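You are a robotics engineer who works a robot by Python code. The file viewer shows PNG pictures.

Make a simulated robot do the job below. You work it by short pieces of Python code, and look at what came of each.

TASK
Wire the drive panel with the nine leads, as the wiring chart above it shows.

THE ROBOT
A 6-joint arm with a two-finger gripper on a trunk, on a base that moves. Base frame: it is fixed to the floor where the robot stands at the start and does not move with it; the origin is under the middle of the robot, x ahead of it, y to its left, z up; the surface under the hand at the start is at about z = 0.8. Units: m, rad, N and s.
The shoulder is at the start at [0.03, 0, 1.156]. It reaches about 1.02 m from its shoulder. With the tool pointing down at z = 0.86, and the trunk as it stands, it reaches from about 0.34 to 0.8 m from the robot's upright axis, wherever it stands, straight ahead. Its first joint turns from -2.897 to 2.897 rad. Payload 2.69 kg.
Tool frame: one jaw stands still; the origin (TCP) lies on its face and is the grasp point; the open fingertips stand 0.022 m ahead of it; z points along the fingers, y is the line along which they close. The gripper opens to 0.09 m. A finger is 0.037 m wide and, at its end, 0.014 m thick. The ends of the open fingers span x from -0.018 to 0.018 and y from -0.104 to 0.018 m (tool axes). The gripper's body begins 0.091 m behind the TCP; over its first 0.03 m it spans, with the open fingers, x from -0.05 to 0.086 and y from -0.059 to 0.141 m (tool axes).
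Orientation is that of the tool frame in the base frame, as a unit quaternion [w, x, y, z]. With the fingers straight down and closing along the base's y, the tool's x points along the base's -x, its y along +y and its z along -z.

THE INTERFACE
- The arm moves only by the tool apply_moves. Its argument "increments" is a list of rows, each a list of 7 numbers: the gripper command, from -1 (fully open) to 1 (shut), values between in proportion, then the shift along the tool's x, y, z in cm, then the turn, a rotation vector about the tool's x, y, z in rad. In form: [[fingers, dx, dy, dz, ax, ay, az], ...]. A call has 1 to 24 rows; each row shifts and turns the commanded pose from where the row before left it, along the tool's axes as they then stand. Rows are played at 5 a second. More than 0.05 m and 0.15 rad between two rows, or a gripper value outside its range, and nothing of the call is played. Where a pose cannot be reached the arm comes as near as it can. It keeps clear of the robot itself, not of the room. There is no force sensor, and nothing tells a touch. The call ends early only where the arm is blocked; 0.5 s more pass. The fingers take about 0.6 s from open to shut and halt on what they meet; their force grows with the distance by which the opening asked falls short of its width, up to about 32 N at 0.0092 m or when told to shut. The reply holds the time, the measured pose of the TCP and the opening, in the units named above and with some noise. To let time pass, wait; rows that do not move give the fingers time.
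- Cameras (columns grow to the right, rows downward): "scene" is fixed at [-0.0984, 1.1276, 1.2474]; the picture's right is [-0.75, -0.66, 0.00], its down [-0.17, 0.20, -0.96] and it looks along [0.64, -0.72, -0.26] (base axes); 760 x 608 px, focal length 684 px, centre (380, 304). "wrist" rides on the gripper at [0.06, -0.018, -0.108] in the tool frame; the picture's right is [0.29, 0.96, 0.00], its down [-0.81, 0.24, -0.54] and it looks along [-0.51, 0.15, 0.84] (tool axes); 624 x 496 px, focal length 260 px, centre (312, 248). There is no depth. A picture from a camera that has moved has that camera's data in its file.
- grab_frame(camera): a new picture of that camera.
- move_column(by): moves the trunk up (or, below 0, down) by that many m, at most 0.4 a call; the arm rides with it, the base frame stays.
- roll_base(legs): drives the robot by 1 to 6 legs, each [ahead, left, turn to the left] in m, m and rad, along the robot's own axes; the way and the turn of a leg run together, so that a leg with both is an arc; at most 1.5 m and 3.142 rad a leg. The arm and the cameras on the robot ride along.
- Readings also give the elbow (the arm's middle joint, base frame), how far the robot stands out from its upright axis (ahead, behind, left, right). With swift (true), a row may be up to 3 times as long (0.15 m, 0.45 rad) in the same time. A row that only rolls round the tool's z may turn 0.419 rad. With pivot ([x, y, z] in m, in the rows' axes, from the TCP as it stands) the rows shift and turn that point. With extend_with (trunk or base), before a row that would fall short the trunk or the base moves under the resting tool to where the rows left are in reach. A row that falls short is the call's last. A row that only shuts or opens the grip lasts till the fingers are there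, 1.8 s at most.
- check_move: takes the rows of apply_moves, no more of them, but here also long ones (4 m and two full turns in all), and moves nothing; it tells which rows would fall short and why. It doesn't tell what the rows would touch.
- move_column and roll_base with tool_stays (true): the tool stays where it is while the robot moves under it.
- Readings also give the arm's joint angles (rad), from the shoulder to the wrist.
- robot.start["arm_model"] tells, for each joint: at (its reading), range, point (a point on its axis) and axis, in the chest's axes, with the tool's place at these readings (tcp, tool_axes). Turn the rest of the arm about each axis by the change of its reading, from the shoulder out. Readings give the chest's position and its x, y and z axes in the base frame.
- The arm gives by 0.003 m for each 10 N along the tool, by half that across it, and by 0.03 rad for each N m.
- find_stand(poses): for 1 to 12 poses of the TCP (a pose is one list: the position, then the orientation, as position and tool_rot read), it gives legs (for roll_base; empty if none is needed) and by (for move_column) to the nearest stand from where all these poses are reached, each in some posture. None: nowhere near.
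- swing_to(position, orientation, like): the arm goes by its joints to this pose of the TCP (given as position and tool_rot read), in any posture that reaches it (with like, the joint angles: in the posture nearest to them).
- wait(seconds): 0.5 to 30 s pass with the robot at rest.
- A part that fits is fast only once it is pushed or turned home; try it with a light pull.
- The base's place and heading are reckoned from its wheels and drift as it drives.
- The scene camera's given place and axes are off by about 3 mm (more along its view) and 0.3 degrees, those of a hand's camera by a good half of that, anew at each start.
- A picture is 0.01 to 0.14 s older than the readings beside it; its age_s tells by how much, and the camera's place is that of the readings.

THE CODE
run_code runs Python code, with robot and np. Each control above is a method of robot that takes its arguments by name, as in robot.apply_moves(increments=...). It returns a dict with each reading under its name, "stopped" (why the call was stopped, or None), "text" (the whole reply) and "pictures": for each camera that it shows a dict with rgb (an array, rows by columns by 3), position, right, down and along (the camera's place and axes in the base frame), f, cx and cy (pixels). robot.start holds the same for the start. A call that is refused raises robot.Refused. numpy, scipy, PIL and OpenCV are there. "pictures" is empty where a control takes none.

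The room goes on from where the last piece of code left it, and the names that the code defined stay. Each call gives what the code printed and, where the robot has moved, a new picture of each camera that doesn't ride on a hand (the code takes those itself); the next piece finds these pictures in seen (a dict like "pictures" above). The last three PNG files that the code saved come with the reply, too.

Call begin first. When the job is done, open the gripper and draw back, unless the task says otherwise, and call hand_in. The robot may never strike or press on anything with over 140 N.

Request:
begin()

```text
The code runs in /workdir/runs/start0.
clock: 0.0
position: [0.5291, 0.1457, 1.2778]
tool_rot: [-0.001, -0.001, 1.0, 0.0]
opening: 0.0899
joint angles: [-0.284, 0.258, 0.0, 1.475, 0.0, 1.407, 0.284]
elbow: [0.1649, 0.0393, 1.5394]
trunk travel left (down, up): [-0.225, 0.315]
robot x, y, heading: [-0.0018, -0.0013, -0.004]
stands out: [0.594, 0.27, 0.301, 0.27]
chest position: [0.0034, 0.0007, 1.1552]
chest axes: [[1.0, 0.0, -0.0026], [0.0, 1.0, -0.0006], [0.0026, 0.0006, 1.0]]
at 0 s; pictures: scene
```

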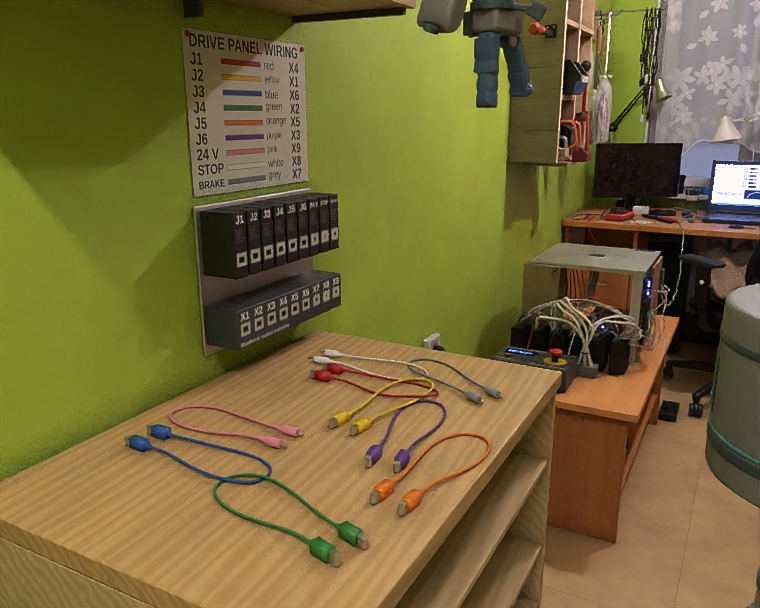

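```python
from PIL import Image
import json
s=robot.start
for k,v in s.items():
    if k not in('pictures',): print(k,':',v)
print({k:{a:(b if a!='rgb' else b.shape) for a,b in v.items()} for k,v in s['pictures'].items()})
r=robot.grab_frame(camera='wrist')
print(r['text'])
p=r['pictures']['wrist']
print({a:(b if a!='rgb' else b.shape) for a,b in p.items()})
Image.fromarray(p['rgb']).resize((1248,992),Image.LANCZOS).save('w.png')
sc=s['pictures']['scene']['rgb']
Image.fromarray(sc[10:380,160:380]).resize((880,1480),Image.LANCZOS).save('s.png')
```

```text
stopped : None
text : clock: 0.0
position: [0.5291, 0.1457, 1.2778]
tool_rot: [-0.001, -0.001, 1.0, 0.0]
opening: 0.0899
joint angles: [-0.284, 0.258, 0.0, 1.475, 0.0, 1.407, 0.284]
elbow: [0.1649, 0.0393, 1.5394]
trunk travel left (down, up): [-0.225, 0.315]
robot x, y, heading: [-0.0018, -0.0013, -0.004]
stands out: [0.594, 0.27, 0.301, 0.27]
chest position: [0.0034, 0.0007, 1.1552]
chest axes: [[1.0, 0.0, -0.0026], [0.0, 1.0, -0.0006], [0.0026, 0.0006, 1.0]]
clock : 0.0
position : [0.5291, 0.1457, 1.2778]
tool_rot : [-0.001, -0.001, 1.0, 0.0]
opening : 0.0899
joint angles : [-0.284, 0.258, 0.0, 1.475, 0.0, 1.407, 0.284]
elbow : [0.1649, 0.0393, 1.5394]
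trunk travel left (down, up) : [-0.225, 0.315]
robot x, y, heading : [-0.0018, -0.0013, -0.004]
stands out : [0.594, 0.27, 0.301, 0.27]
chest position : [0.0034, 0.0007, 1.1552]
chest axes : [[1.0, 0.0, -0.0026], [0.0, 1.0, -0.0006], [0.0026, 0.0006, 1.0]]
arm_model : {'at': [-0.28379, 0.25779, 0.0, 1.47498, -0.00052, 1.40743, 0.28397], 'range': [[-2.86234, 2.86234], [-1.46608, 2.05949], [0.0, 0.0], [0.03491, 2.56563], [-2.86234, 2.86234], [-2.00713, 2.00713], [-3.00197, 3.00197]], 'point': [[0.0275, -0.0006, -0.1724], [0.027, -0.0007, 0.0007], [0.0565, 0.0079, 0.1185], [0.162, 0.0387, 0.3832], [0.2816, 0.0736, 0.4033], [0.5229, 0.144, 0.3629], [0.5232, 0.144, 0.2929]], 'axis': [[0.0026, 0.0006, -1.0], [-0.28, 0.96, -0.0001], [0.0, 0.0, 0.0], [-0.28, 0.96, -0.0001], [0.9479, 0.2765, -0.1585], [-0.2801, 0.96, -0.0007], [0.0042, 0.0005, -1.0]], 'slides': [False, False, False, False, False, False, False], 'tcp': [0.5239, 0.1441, 0.1249], 'tool_axes': [[-1.0, 0.0001, -0.0042], [0.0001, 1.0, 0.0005], [0.0042, 0.0005, -1.0]]}
{'scene': {'position': array([-0.0984,  1.1276,  1.2474]), 'right': array([-0.7491, -0.6625,  0.    ]), 'down': array([-0.1742,  0.1969, -0.9648]), 'along': array([ 0.6392, -0.7227, -0.2629]), 'f': 683.7, 'cx': 380.0, 'cy': 304.0, 'age_s': 0.028, 'rgb': (608, 760, 3)}, 'wrist': {'position': array([0.4711, 0.1285, 1.3854]), 'right': array([-2.886e-01,  9.574e-01, -4.000e-04]), 'down': array([0.8082, 0.2439, 0.5361]), 'along': array([ 0.5134,  0.1544, -0.8442]), 'f': 260.3, 'cx': 312.0, 'cy': 248.0, 'age_s': 0.03, 'rgb': (496, 624, 3)}}
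taken
{'position': array([0.4711, 0.1285, 1.3854]), 'right': array([-2.886e-01,  9.574e-01, -4.000e-04]), 'down': array([0.8082, 0.2439, 0.5361]), 'along': array([ 0.5134,  0.1544, -0.8442]), 'f': 260.3, 'cx': 312.0, 'cy': 248.0, 'age_s': 0.03, 'rgb': (496, 624, 3)}
at 0 s; pictures: w.png, s.png
```

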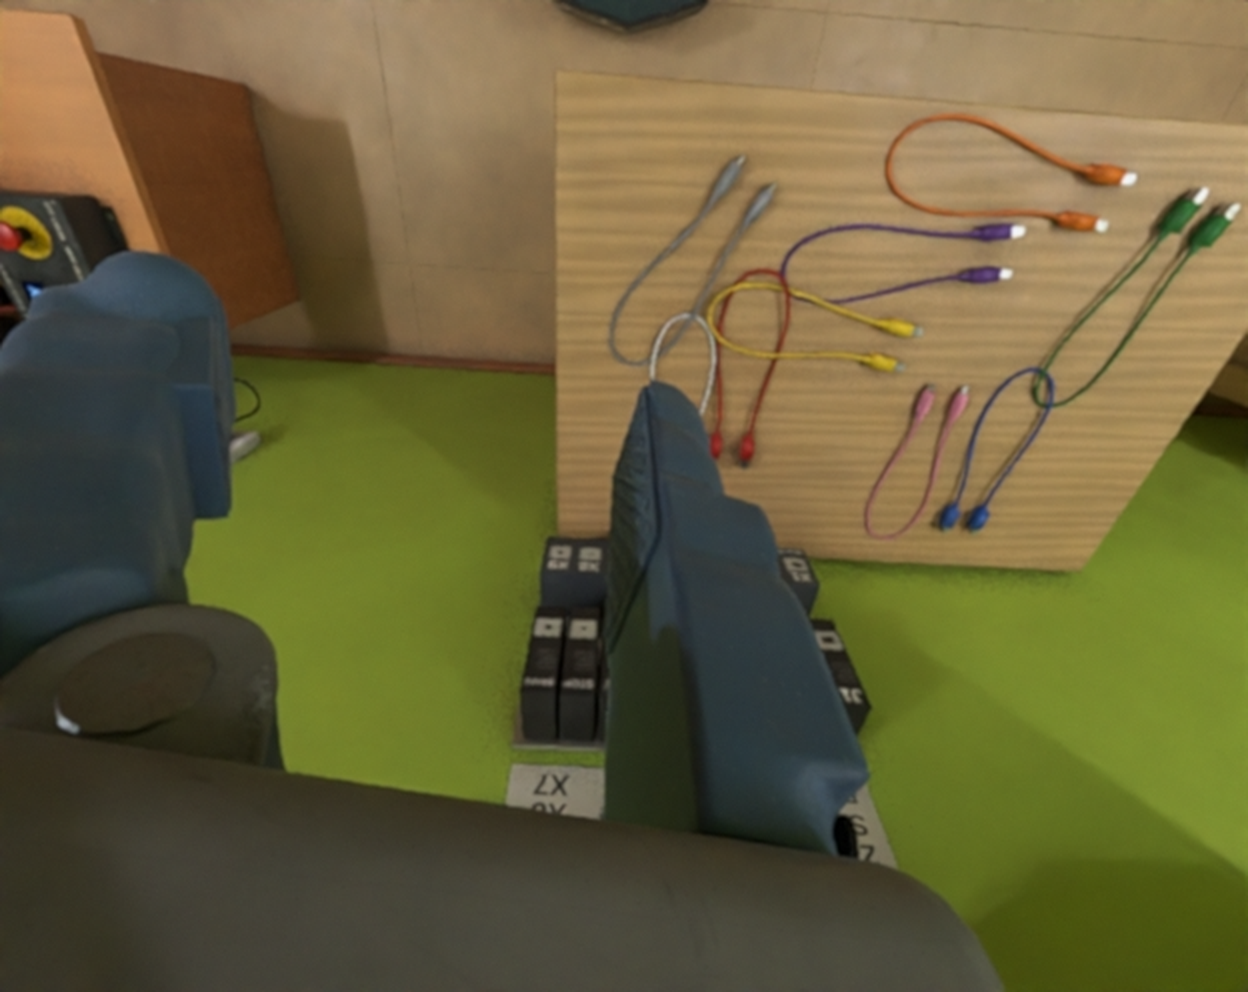

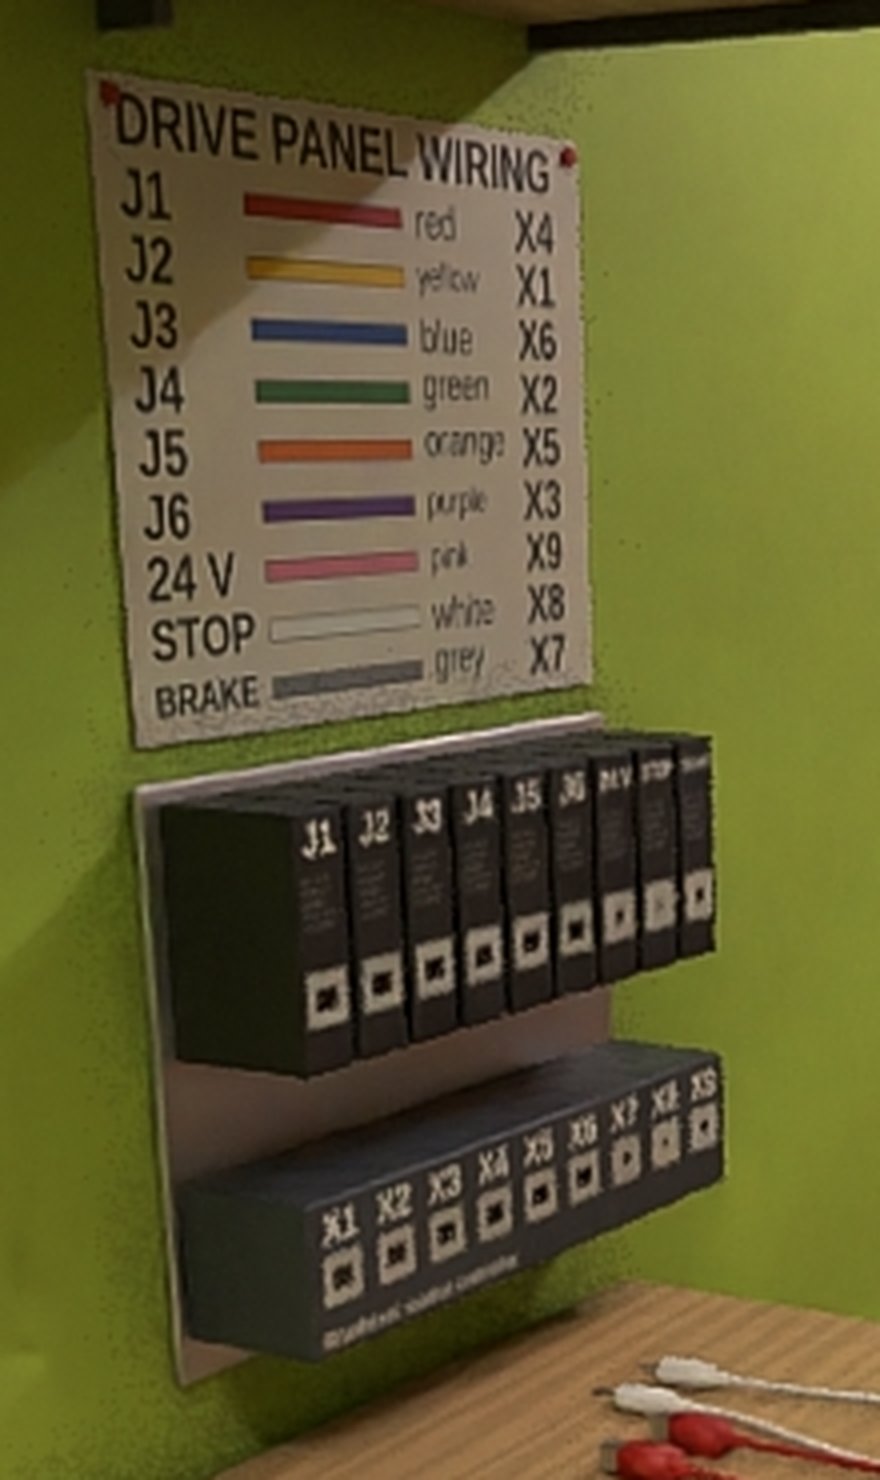

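```python
import time, cv2
from scipy.spatial.transform import Rotation as Rot
np.set_printoptions(precision=4,suppress=True,linewidth=160)
def ray(p,u,v):
    d=p['along']+p['right']*(u-p['cx'])/p['f']+p['down']*(v-p['cy'])/p['f']
    return np.array(p['position']),d/np.linalg.norm(d)
def onz(p,u,v,z):
    o,d=ray(p,u,v); return o+d*(z-o[2])/d[2]
def onx(p,u,v,x):
    o,d=ray(p,u,v); return o+d*(x-o[0])/d[0]
def proj(p,X):
    X=np.asarray(X)-p['position']
    z=X@p['along']
    return np.stack([p['cx']+p['f']*(X@p['right'])/z,p['cy']+p['f']*(X@p['down'])/z],-1)
def tri(obs):
    A=np.zeros((3,3));b=np.zeros(3)
    for p,u,v in obs:
        o,d=ray(p,u,v);M=np.eye(3)-np.outer(d,d);A+=M;b+=M@o
    X=np.linalg.solve(A,b)
    return X,[ (proj(p,X)-[u,v]).round(1).tolist() for p,u,v in obs]
S0=robot.start['pictures']['scene'];W0=p
print('table corner near right',tri([(S0,561,372),(W0,557/2,71/2)]))
print('table corner far right',tri([(S0,321,331),(W0,558/2,538/2)]))
print('table corner far left',onz(W0,1083/2,571/2,0.8))
print('J1 sock',tri([(S0,160+327/4,10+998/4),(W0,827/2,639/2)]))
print('BRAKE sock',tri([(S0,160+699/4,10+895/4),(W0,548/2,627/2)]))
print('X1 sock',tri([(S0,160+343/4,10+1276/4),(W0,794/2,563/2)]))
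print('X9 sock',tri([(S0,160+704/4,10+1127/4),(W0,560/2,552/2)]))
print('green tip',tri([(S0,337,560),(W0,1234/2,209/2)]))
print('orange tip',tri([(S0,374,499),(W0,1102/2,225/2)]))
Image.fromarray(S0['rgb'][320:590,100:530]).resize((1720,1080),Image.LANCZOS).save('s.png')
```

```text
table corner near right (array([0.421 , 0.0524, 0.8079]), [[-0.6, 0.0], [-0.2, -0.7]])
table corner far right (array([0.917 , 0.1674, 0.8074]), [[0.6, 0.4], [0.2, 0.6]])
table corner far left [0.7575 0.9171 0.8   ]
J1 sock (array([0.8047, 0.4467, 1.018 ]), [[1.8, 2.1], [0.8, 2.2]])
BRAKE sock (array([0.8662, 0.1695, 1.0208]), [[1.4, 1.3], [0.4, 1.9]])
X1 sock (array([0.8047, 0.4458, 0.898 ]), [[2.0, 1.8], [0.6, 1.8]])
X9 sock (array([0.8661, 0.169 , 0.9016]), [[1.3, 1.0], [0.4, 1.4]])
green tip (array([0.3352, 0.7034, 0.8115]), [[0.2, 0.1], [-0.1, 0.1]])
orange tip (array([0.3837, 0.5921, 0.8114]), [[0.6, 0.2], [-0.0, 0.4]])
at 0 s; pictures: s.png
```

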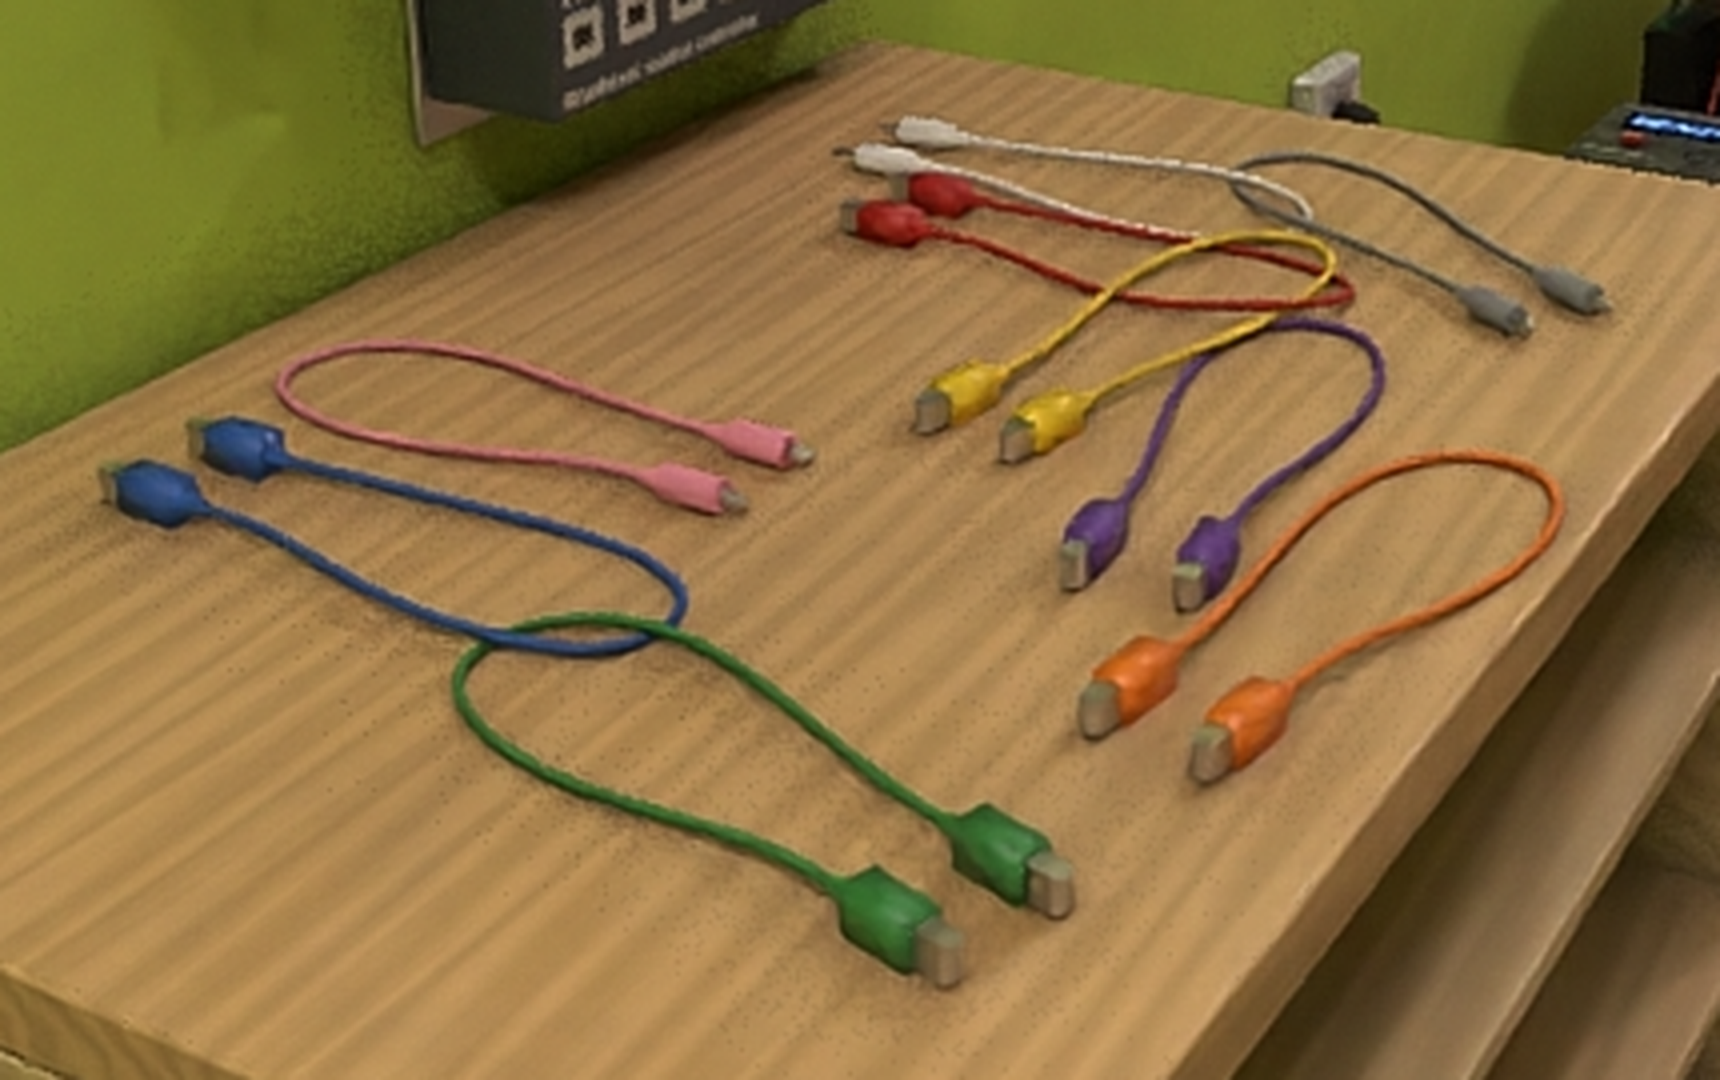

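```python
lib = r'''
import numpy as np, cv2, time
from PIL import Image, ImageDraw
from scipy.spatial.transform import Rotation as Rot
from scipy.optimize import least_squares
def q2R(q): return Rot.from_quat([q[1],q[2],q[3],q[0]]).as_matrix()
def R2q(R):
    q=Rot.from_matrix(R).as_quat(); return [float(q[3]),float(q[0]),float(q[1]),float(q[2])]
def rv(R): return Rot.from_matrix(R).as_rotvec()
def ex(w): return Rot.from_rotvec(w).as_matrix()
UP=np.array([0,0,1.])
def unit(v): v=np.asarray(v,float); return v/np.linalg.norm(v)
def toolR(yaw,th,camup):
    # tool z points along yaw, pitched down by th. camup: the camera (tool +x) is on the upper/forward side
    a=np.array([np.cos(yaw),np.sin(yaw),0])
    z=np.cos(th)*a-np.sin(th)*UP
    x=(np.sin(th)*a+np.cos(th)*UP)*(1 if camup else -1)
    return np.stack([x,np.cross(z,x),z],1)
class St: pass
def upd(r):
    if 'position' in r:
        G.r=r; G.p=np.array(r['position']); G.R=q2R(r['tool_rot']); G.q=np.array(r['joint angles']); G.open=r['opening']
    return r
def sync():
    G.cp=G.p.copy(); G.cR=G.R.copy()
def rows_to(p0,R0,p1,R1,g,step=0.04,astep=0.12,nmin=1):
    w=rv(R0.T@R1); d=p1-p0
    n=int(max(nmin,np.ceil(np.linalg.norm(d)/step-1e-9),np.ceil(np.linalg.norm(w)/astep-1e-9)))
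    rows=[];R=R0
    for i in range(n):
        dl=R.T@(d/n)*100
        rows.append([float(g)]+[float(v) for v in dl]+[float(v) for v in w/n]); R=R@ex(w/n)
    return rows
def play(rows):
    r=None
    for i in range(0,len(rows),24):
        ch=rows[i:i+24]
        r=upd(robot.apply_moves(increments=ch))
        for row in ch:
            G.cp=G.cp+G.cR@np.array(row[1:4])/100; G.cR=G.cR@ex(row[4:7]); G.g=row[0]
        if r['stopped']:
            print('STOPPED',r['stopped'],r['text']); sync(); raise RuntimeError('stopped')
    return r
def go(p=None,R=None,g=None,step=0.04,astep=0.12,nmin=1,hold=0):
    p=G.cp if p is None else np.array(p,float); R=G.cR if R is None else R; g=G.g if g is None else g
    rows=rows_to(G.cp,G.cR,p,R,g,step,astep,nmin)+[[float(g),0,0,0,0,0,0]]*hold
    return play(rows)
def err():
    return 'meas-cmd mm %s mrad %s'%(((G.p-G.cp)*1000).round(1),(rv(G.R@G.cR.T)*1000).round(1))
def gcmd(w): return float(np.clip(1-2*w/0.09,-1,1))
def wrist():
    r=robot.grab_frame(camera='wrist'); return r['pictures']['wrist']
def scene():
    r=robot.grab_frame(camera='scene'); return r['pictures']['scene']
def save(p,name,box=None,k=2):
    im=p['rgb'] if isinstance(p,dict) else p
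    if box is not None: im=im[box[1]:box[3],box[0]:box[2]]
    Image.fromarray(im).resize((int(im.shape[1]*k),int(im.shape[0]*k)),Image.LANCZOS).save(name)
AM=robot.start['arm_model']
def fk(q):
    R=np.eye(3);t=np.zeros(3);pts=[]
    for i in range(7):
        pt=np.array(AM['point'][i]);ax=np.array(AM['axis'][i])
        pts.append(R@pt+t)
        if i==2: continue
        Ri=ex(unit(ax)*(q[i]-AM['at'][i]))
        t=t+R@(pt-Ri@pt); R=R@Ri
    return R@np.array(AM['tcp'])+t, R@np.array(AM['tool_axes']).T, pts
LO=np.array([a for a,b in AM['range']]);HI=np.array([b for a,b in AM['range']]);IDX=[0,1,3,4,5,6]
def ik(p,R,q0,chest=None,cax=None):
    chest=np.array(G.r['chest position']) if chest is None else np.array(chest)
    cax=np.array(G.r['chest axes']).T if cax is None else cax
    pl=cax.T@(np.array(p)-chest);Rl=cax.T@R
    def f(x):
        q=np.zeros(7);q[IDX]=x
        pp,RR,_=fk(q)
        return np.r_[pp-pl,0.3*rv(RR@Rl.T)]
    x0=np.clip(np.array(q0)[IDX],LO[IDX]+1e-3,HI[IDX]-1e-3)
    s=least_squares(f,x0,bounds=(LO[IDX],HI[IDX]),max_nfev=60)
    q=np.zeros(7);q[IDX]=s.x
    return q,np.linalg.norm(s.fun)
'''
open('lib.py','w').write(lib); exec(lib)
G=St(); upd(robot.start); sync(); G.g=-1
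print(G.R, toolR(0,np.pi/2,False))
YAW=np.arctan2(0.0615,0.2772); print(YAW)
N=np.array([np.cos(YAW),np.sin(YAW),0]);T=np.array([-N[1],N[0],0])
PC=np.array([0.835,0.308,0.96])
R1=toolR(YAW,np.radians(25),False); p1=PC-N*0.16+UP*0.11
print(ik(p1,R1,G.q))
print(robot.check_move(increments=rows_to(G.cp,G.cR,p1,R1,-1))['text'])
```

```text
[[-1.    -0.002 -0.002]
 [-0.002  1.    -0.   ]
 [ 0.002  0.    -1.   ]] [[-1. -0.  0.]
 [-0.  1.  0.]
 [-0.  0. -1.]]
0.21832514574996745
(array([-0.4776,  0.6012,  0.    ,  1.9853,  0.4191, -0.6079, -0.239 ]), np.float64(5.733604416206427e-09))
every row is in reach
at 0 s; pictures: scene
```

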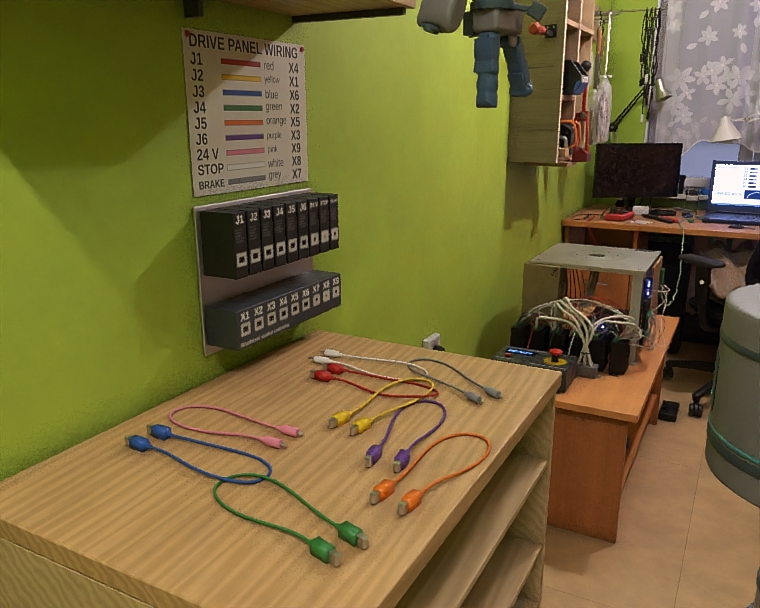

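```python
go(p1,R1); print(G.r['text']); print(err())
W1=wrist(); Image.fromarray(W1['rgb'][::-1,::-1]).resize((1248,992),Image.LANCZOS).save('w.png')
```

```text
clock: 3.1
position: [0.6805, 0.2734, 1.0711]
tool_rot: [0.535, -0.091, 0.838, 0.058]
opening: 0.0899
joint angles: [-0.476, 0.595, 0.0, 1.99, -2.721, 0.611, 2.902]
elbow: [0.2612, 0.1189, 1.4686]
joints allow a turn about the tool's z of: [0.0, -5.934]
trunk travel left (down, up): [-0.225, 0.315]
robot x, y, heading: [-0.0018, -0.0013, -0.004]
stands out: [0.714, 0.27, 0.409, 0.27]
chest position: [0.0029, 0.0018, 1.1555]
chest axes: [[1.0, 0.0, -0.0027], [0.0, 1.0, -0.0011], [0.0027, 0.0011, 1.0]]
meas-cmd mm [1.7 0.1 1.1] mrad [ 0.3 -1.9 -2.1]
at 3 s; pictures: scene, w.png
```

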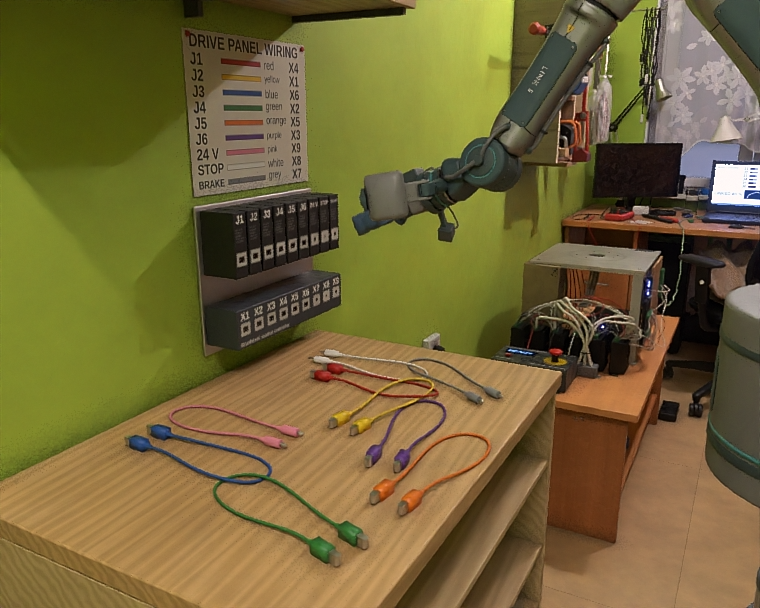

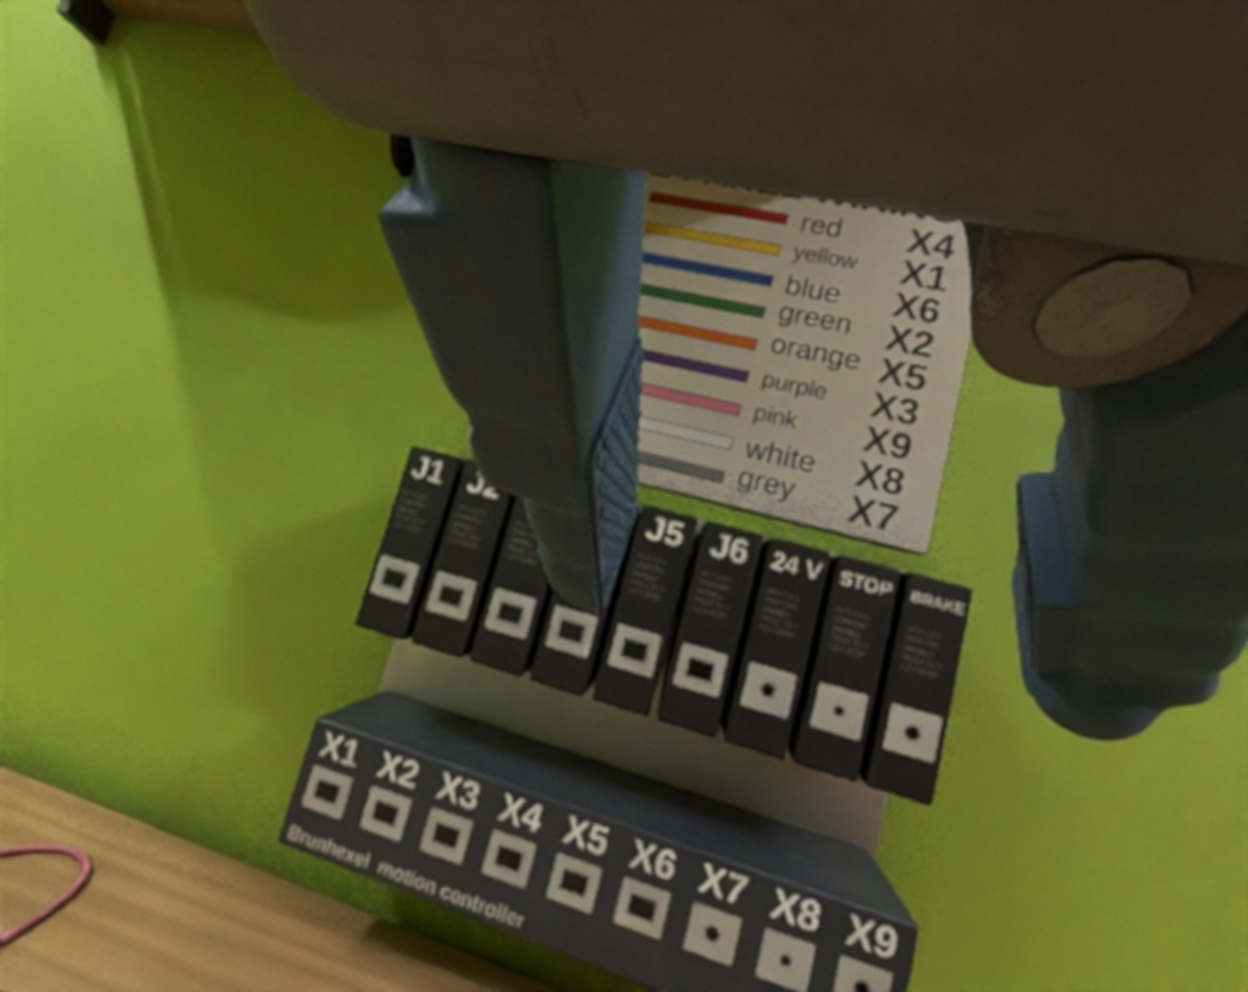

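```python
p2=PC-N*0.05+UP*0.10+T*0.06
go(p2,R1); print(G.r['text']); print(err())
W2=wrist(); Image.fromarray(W2['rgb'][::-1,::-1]).resize((1560,1240),Image.LANCZOS).save('w.png')
S=scene(); save(S,'s.png',(200,100,560,340),4)
```

```text
clock: 5.1
position: [0.7752, 0.3543, 1.0608]
tool_rot: [0.534, -0.092, 0.839, 0.057]
opening: 0.0899
joint angles: [-0.524, 0.817, 0.0, 1.552, -2.44, 0.442, 2.621]
elbow: [0.3103, 0.1588, 1.4064]
joints allow a turn about the tool's z of: [0.349, -5.585]
trunk travel left (down, up): [-0.225, 0.315]
robot x, y, heading: [-0.0018, -0.0013, -0.004]
stands out: [0.809, 0.27, 0.49, 0.27]
chest position: [0.0041, 0.0027, 1.1553]
chest axes: [[1.0, 0.0, -0.0034], [0.0, 1.0, -0.0017], [0.0034, 0.0017, 1.0]]
meas-cmd mm [ 2.  -1.4  0.8] mrad [-2.8  0.5 -1.5]
at 5 s; pictures: scene, w.png, s.png
```

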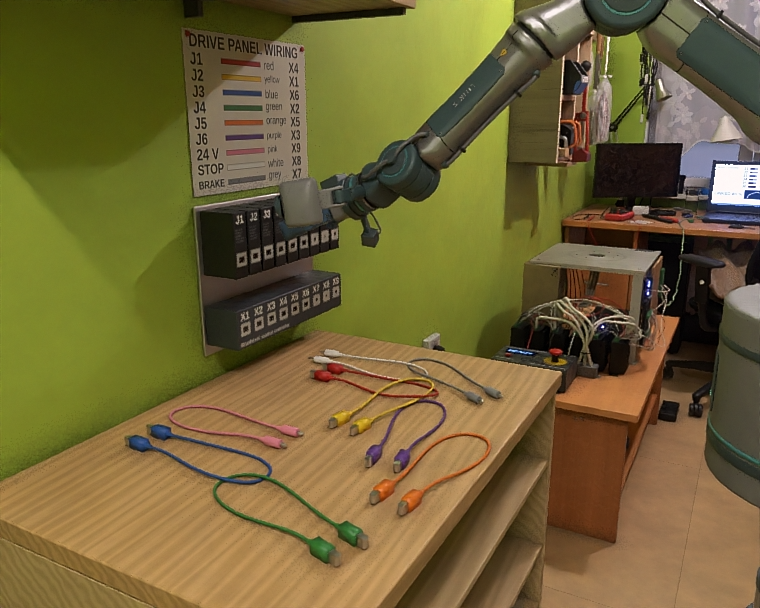

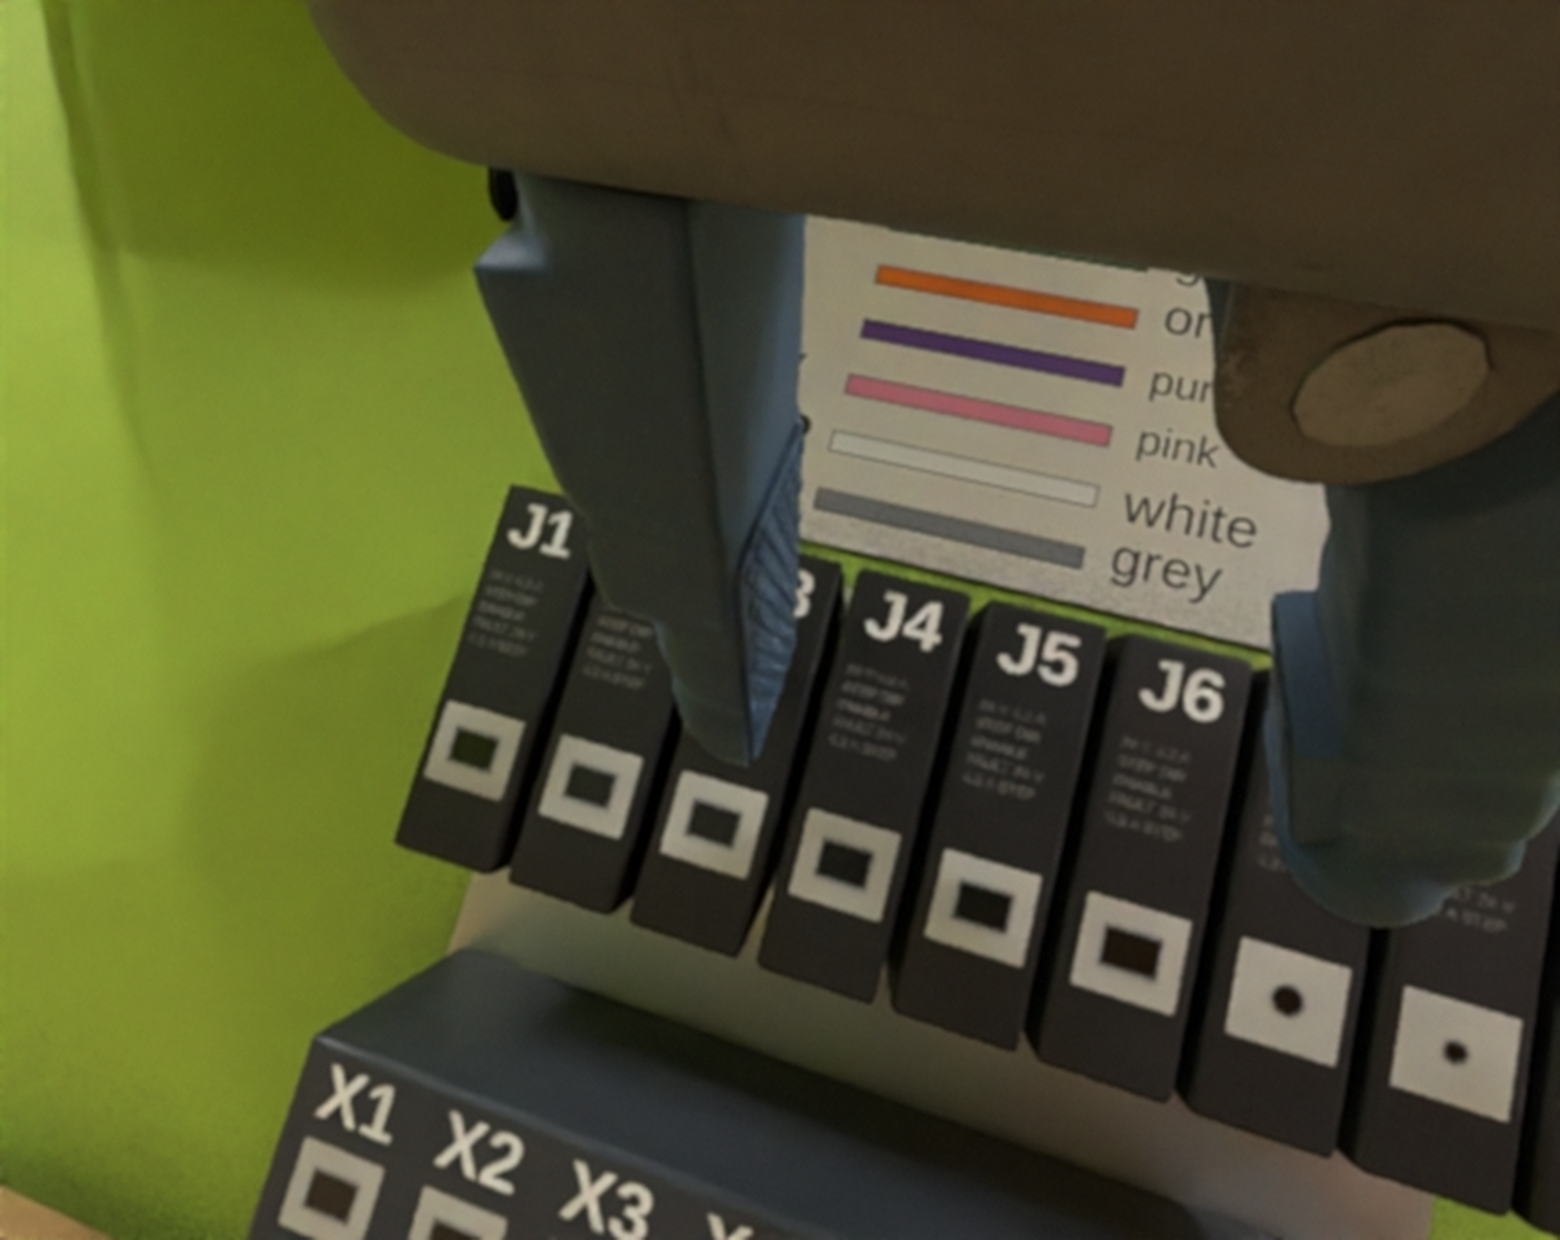

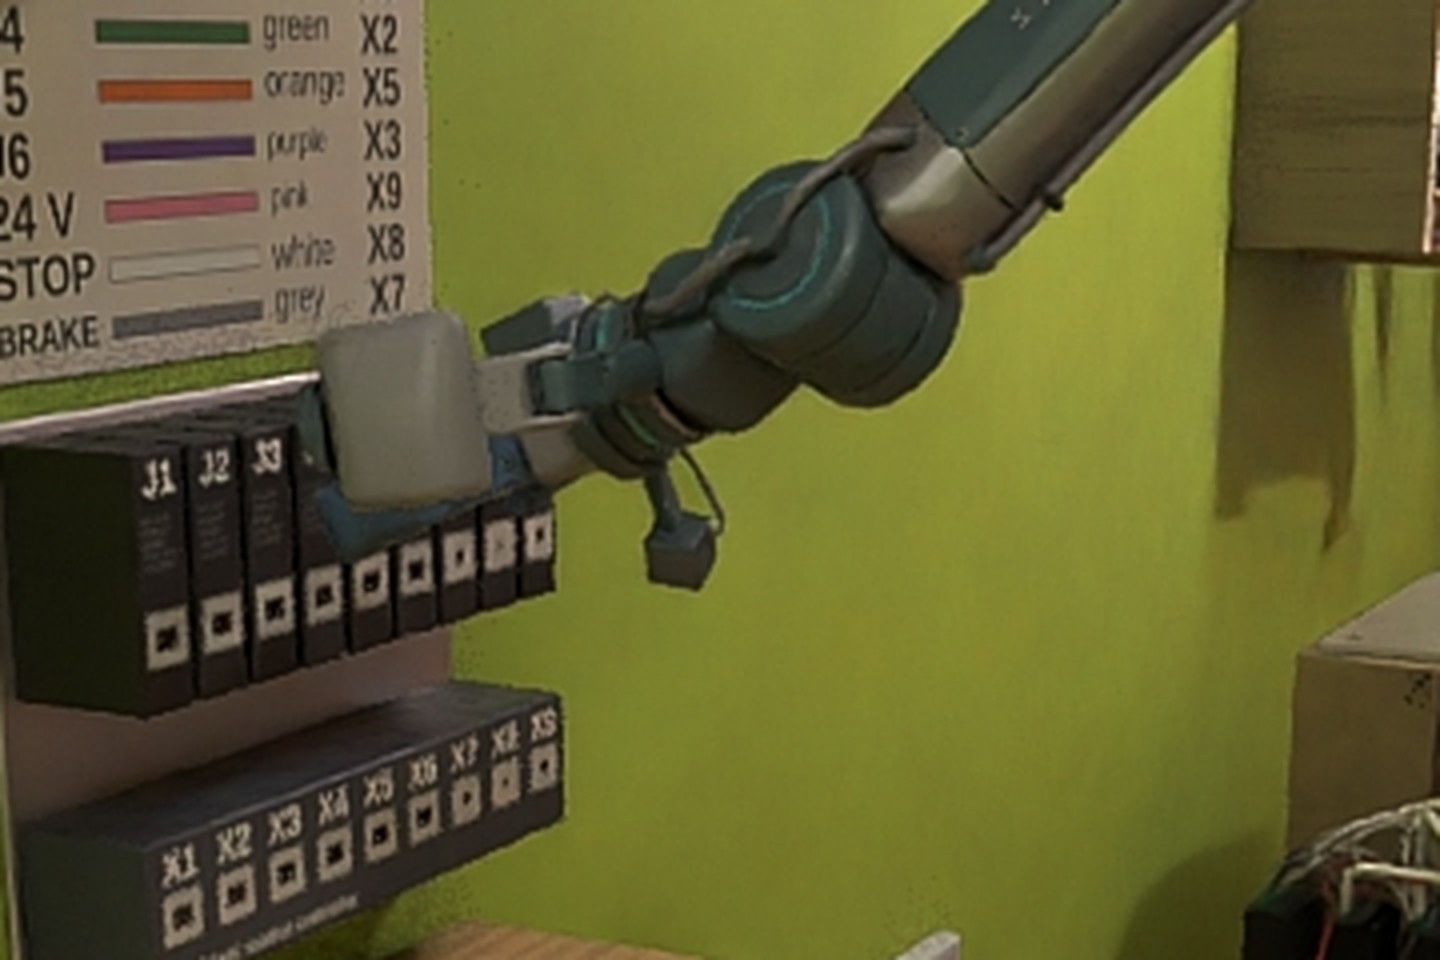

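```python
def swing(p,R,like=None):
    kw=dict(position=[float(v) for v in p],orientation=R2q(R))
    if like is not None: kw['like']=[float(v) for v in like]
    r=upd(robot.swing_to(**kw)); G.cp=np.array(p,float); G.cR=R.copy()
    if r['stopped']: print('STOPPED',r['text']); sync(); raise RuntimeError('stopped')
    return r
go(PC-N*0.28+UP*0.12+T*0.06,R1)
Rd=toolR(YAW+0.6,np.pi/2,False); p3=np.array([0.45,0.56,1.05])
q,e=ik(p3,Rd,[-0.8,0.6,0,1.6,0,1.0,0]); print(q,e)
swing(p3,Rd,q); print(G.r['text'],err())
go([0.44,0.60,0.88],Rd); print(err())
W3=wrist(); save(W3,'w.png',None,2.5)
```

```text
[-0.9251  0.8725  0.      1.0695  0.0011  1.1995  0.1063] 1.0359150936082604e-13
clock: 10.8
position: [0.4495, 0.5618, 1.0503]
tool_rot: [-0.003, -0.396, 0.918, 0.001]
opening: 0.0899
joint angles: [-0.927, 0.86, 0.0, 1.082, 0.003, 1.199, 0.11]
elbow: [0.2311, 0.2663, 1.3903]
trunk travel left (down, up): [-0.225, 0.315]
robot x, y, heading: [-0.0018, -0.0013, -0.004]
stands out: [0.541, 0.27, 0.706, 0.27]
chest position: [0.0031, 0.0032, 1.1549]
chest axes: [[1.0, 0.0, -0.0026], [0.0, 1.0, -0.0029], [0.0026, 0.0029, 1.0]] meas-cmd mm [-0.5  1.8  0.3] mrad [-0.6  6.3 -3.8]
meas-cmd mm [ 1.4 -0.2 -0.7] mrad [-0.6  6.3 -3.8]
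at 13 s; pictures: scene, w.png
```

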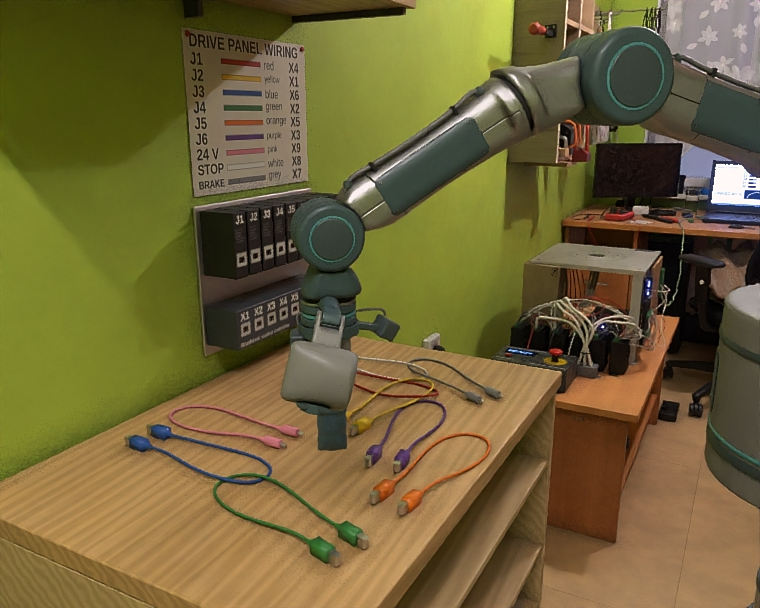

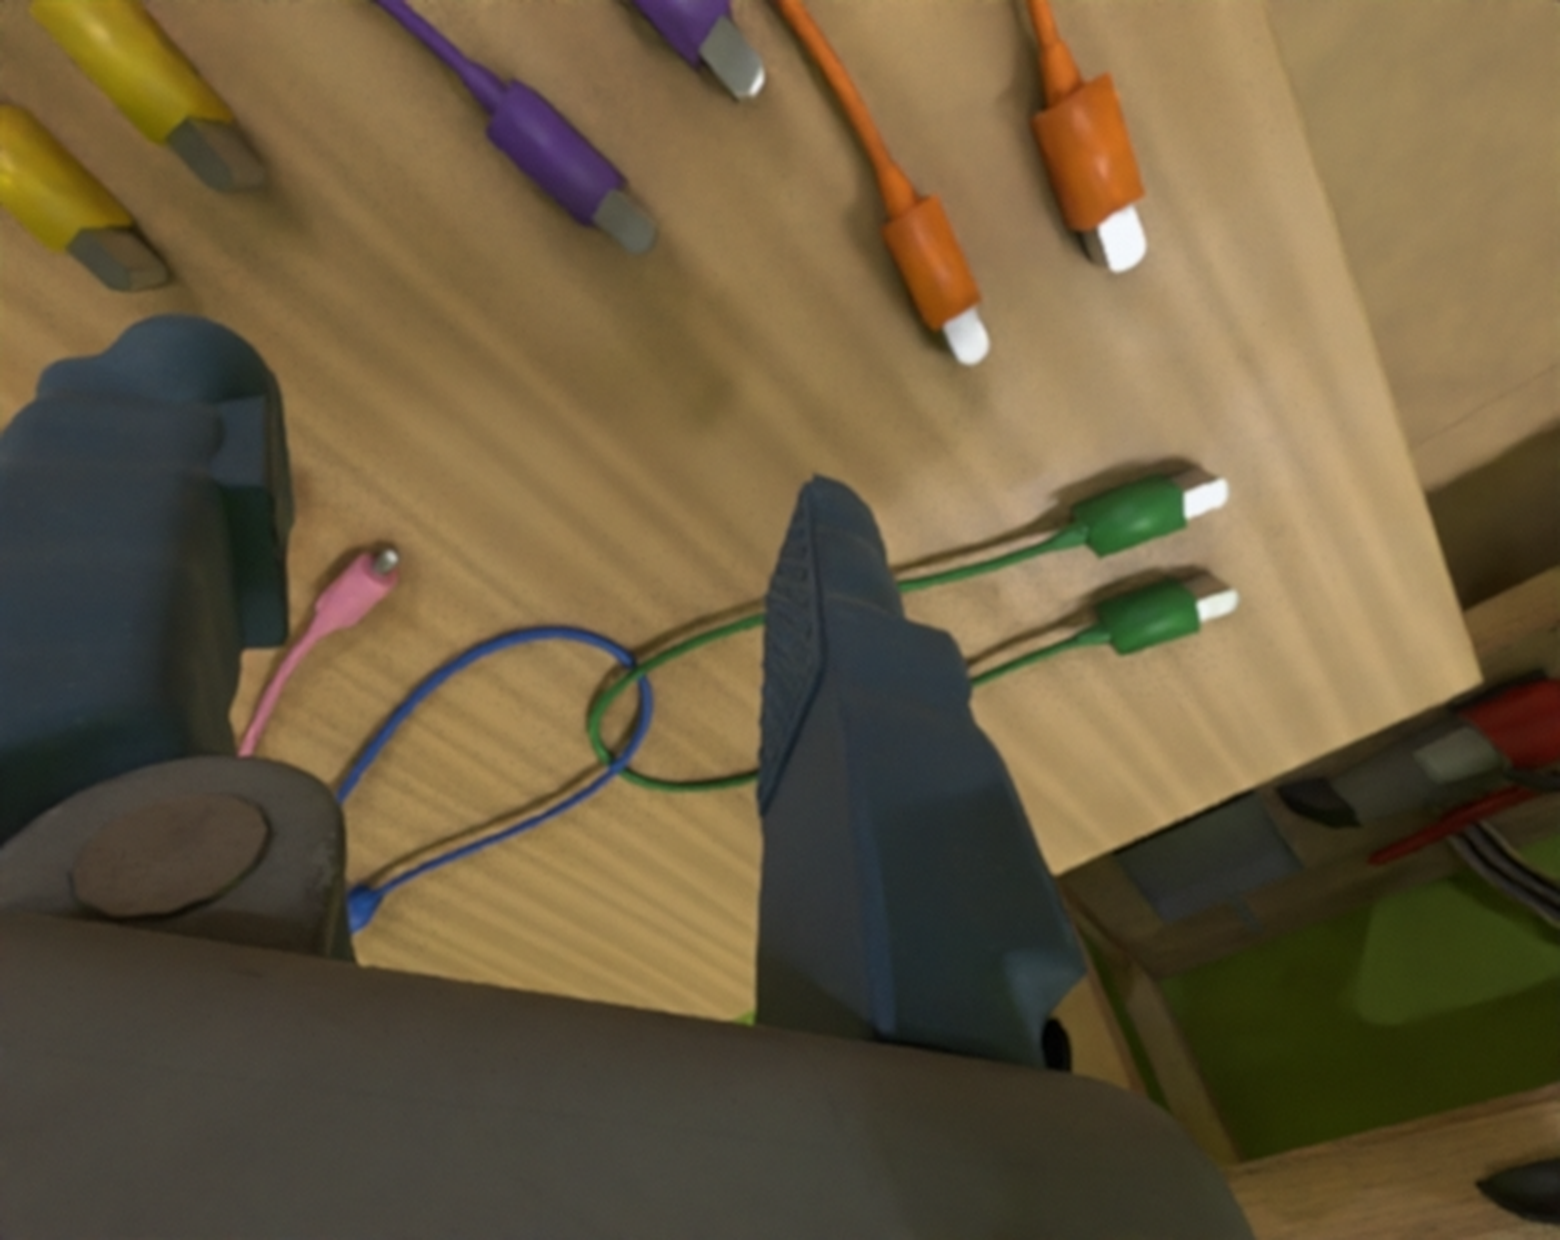

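```python
def overlay(p,segs,name,box=None,k=3,pts=()):
    im=p['rgb']; x0,y0=(0,0) if box is None else box[:2]
    if box is not None: im=im[box[1]:box[3],box[0]:box[2]]
    I=Image.fromarray(im).resize((int(im.shape[1]*k),int(im.shape[0]*k)),Image.LANCZOS); d=ImageDraw.Draw(I)
    for a,b,c in segs:
        A=(proj(p,a)-[x0,y0])*k;B=(proj(p,b)-[x0,y0])*k
        d.line([tuple(A),tuple(B)],fill=c,width=1)
    for a,c in pts:
        A=(proj(p,a)-[x0,y0])*k; d.ellipse([A[0]-3,A[1]-3,A[0]+3,A[1]+3],outline=c)
    if name: I.save(name)
    return I
def boxsegs(lo,hi,p,R,c):
    import itertools
    V=[np.array(v) for v in itertools.product(*zip(lo,hi))]
    return [(p+R@a,p+R@b,c) for i,a in enumerate(V) for b in V[i+1:] if np.sum(a!=b)==1]
go([0.44,0.60,0.92],g=gcmd(0.014),hold=4); print(G.open,err())
W4=wrist(); S=scene()
segs=boxsegs([-.05,-.059,-.121],[.086,.141,-.091],G.p,G.R,'red')+boxsegs([-.018,0,-.02],[.018,.014,.022],G.p,G.R,'yellow')
overlay(S,segs,'s.png',(240,180,440,460),5,[(W4['position'],'cyan'),(G.p,'white')])
overlay(W4,boxsegs([-.018,0,-.02],[.018,.014,.022],G.p,G.R,'yellow')+boxsegs([-.018,-0.028,-.02],[.018,-.014,.022],G.p,G.R,'red'),'w.png',(150,120,470,440),4,[(G.p,'white')])
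```

```text
0.0143 meas-cmd mm [-0.4  1.3  0.5] mrad [ 1.   2.6 -3.8]
at 14 s; pictures: scene, s.png, w.png
```

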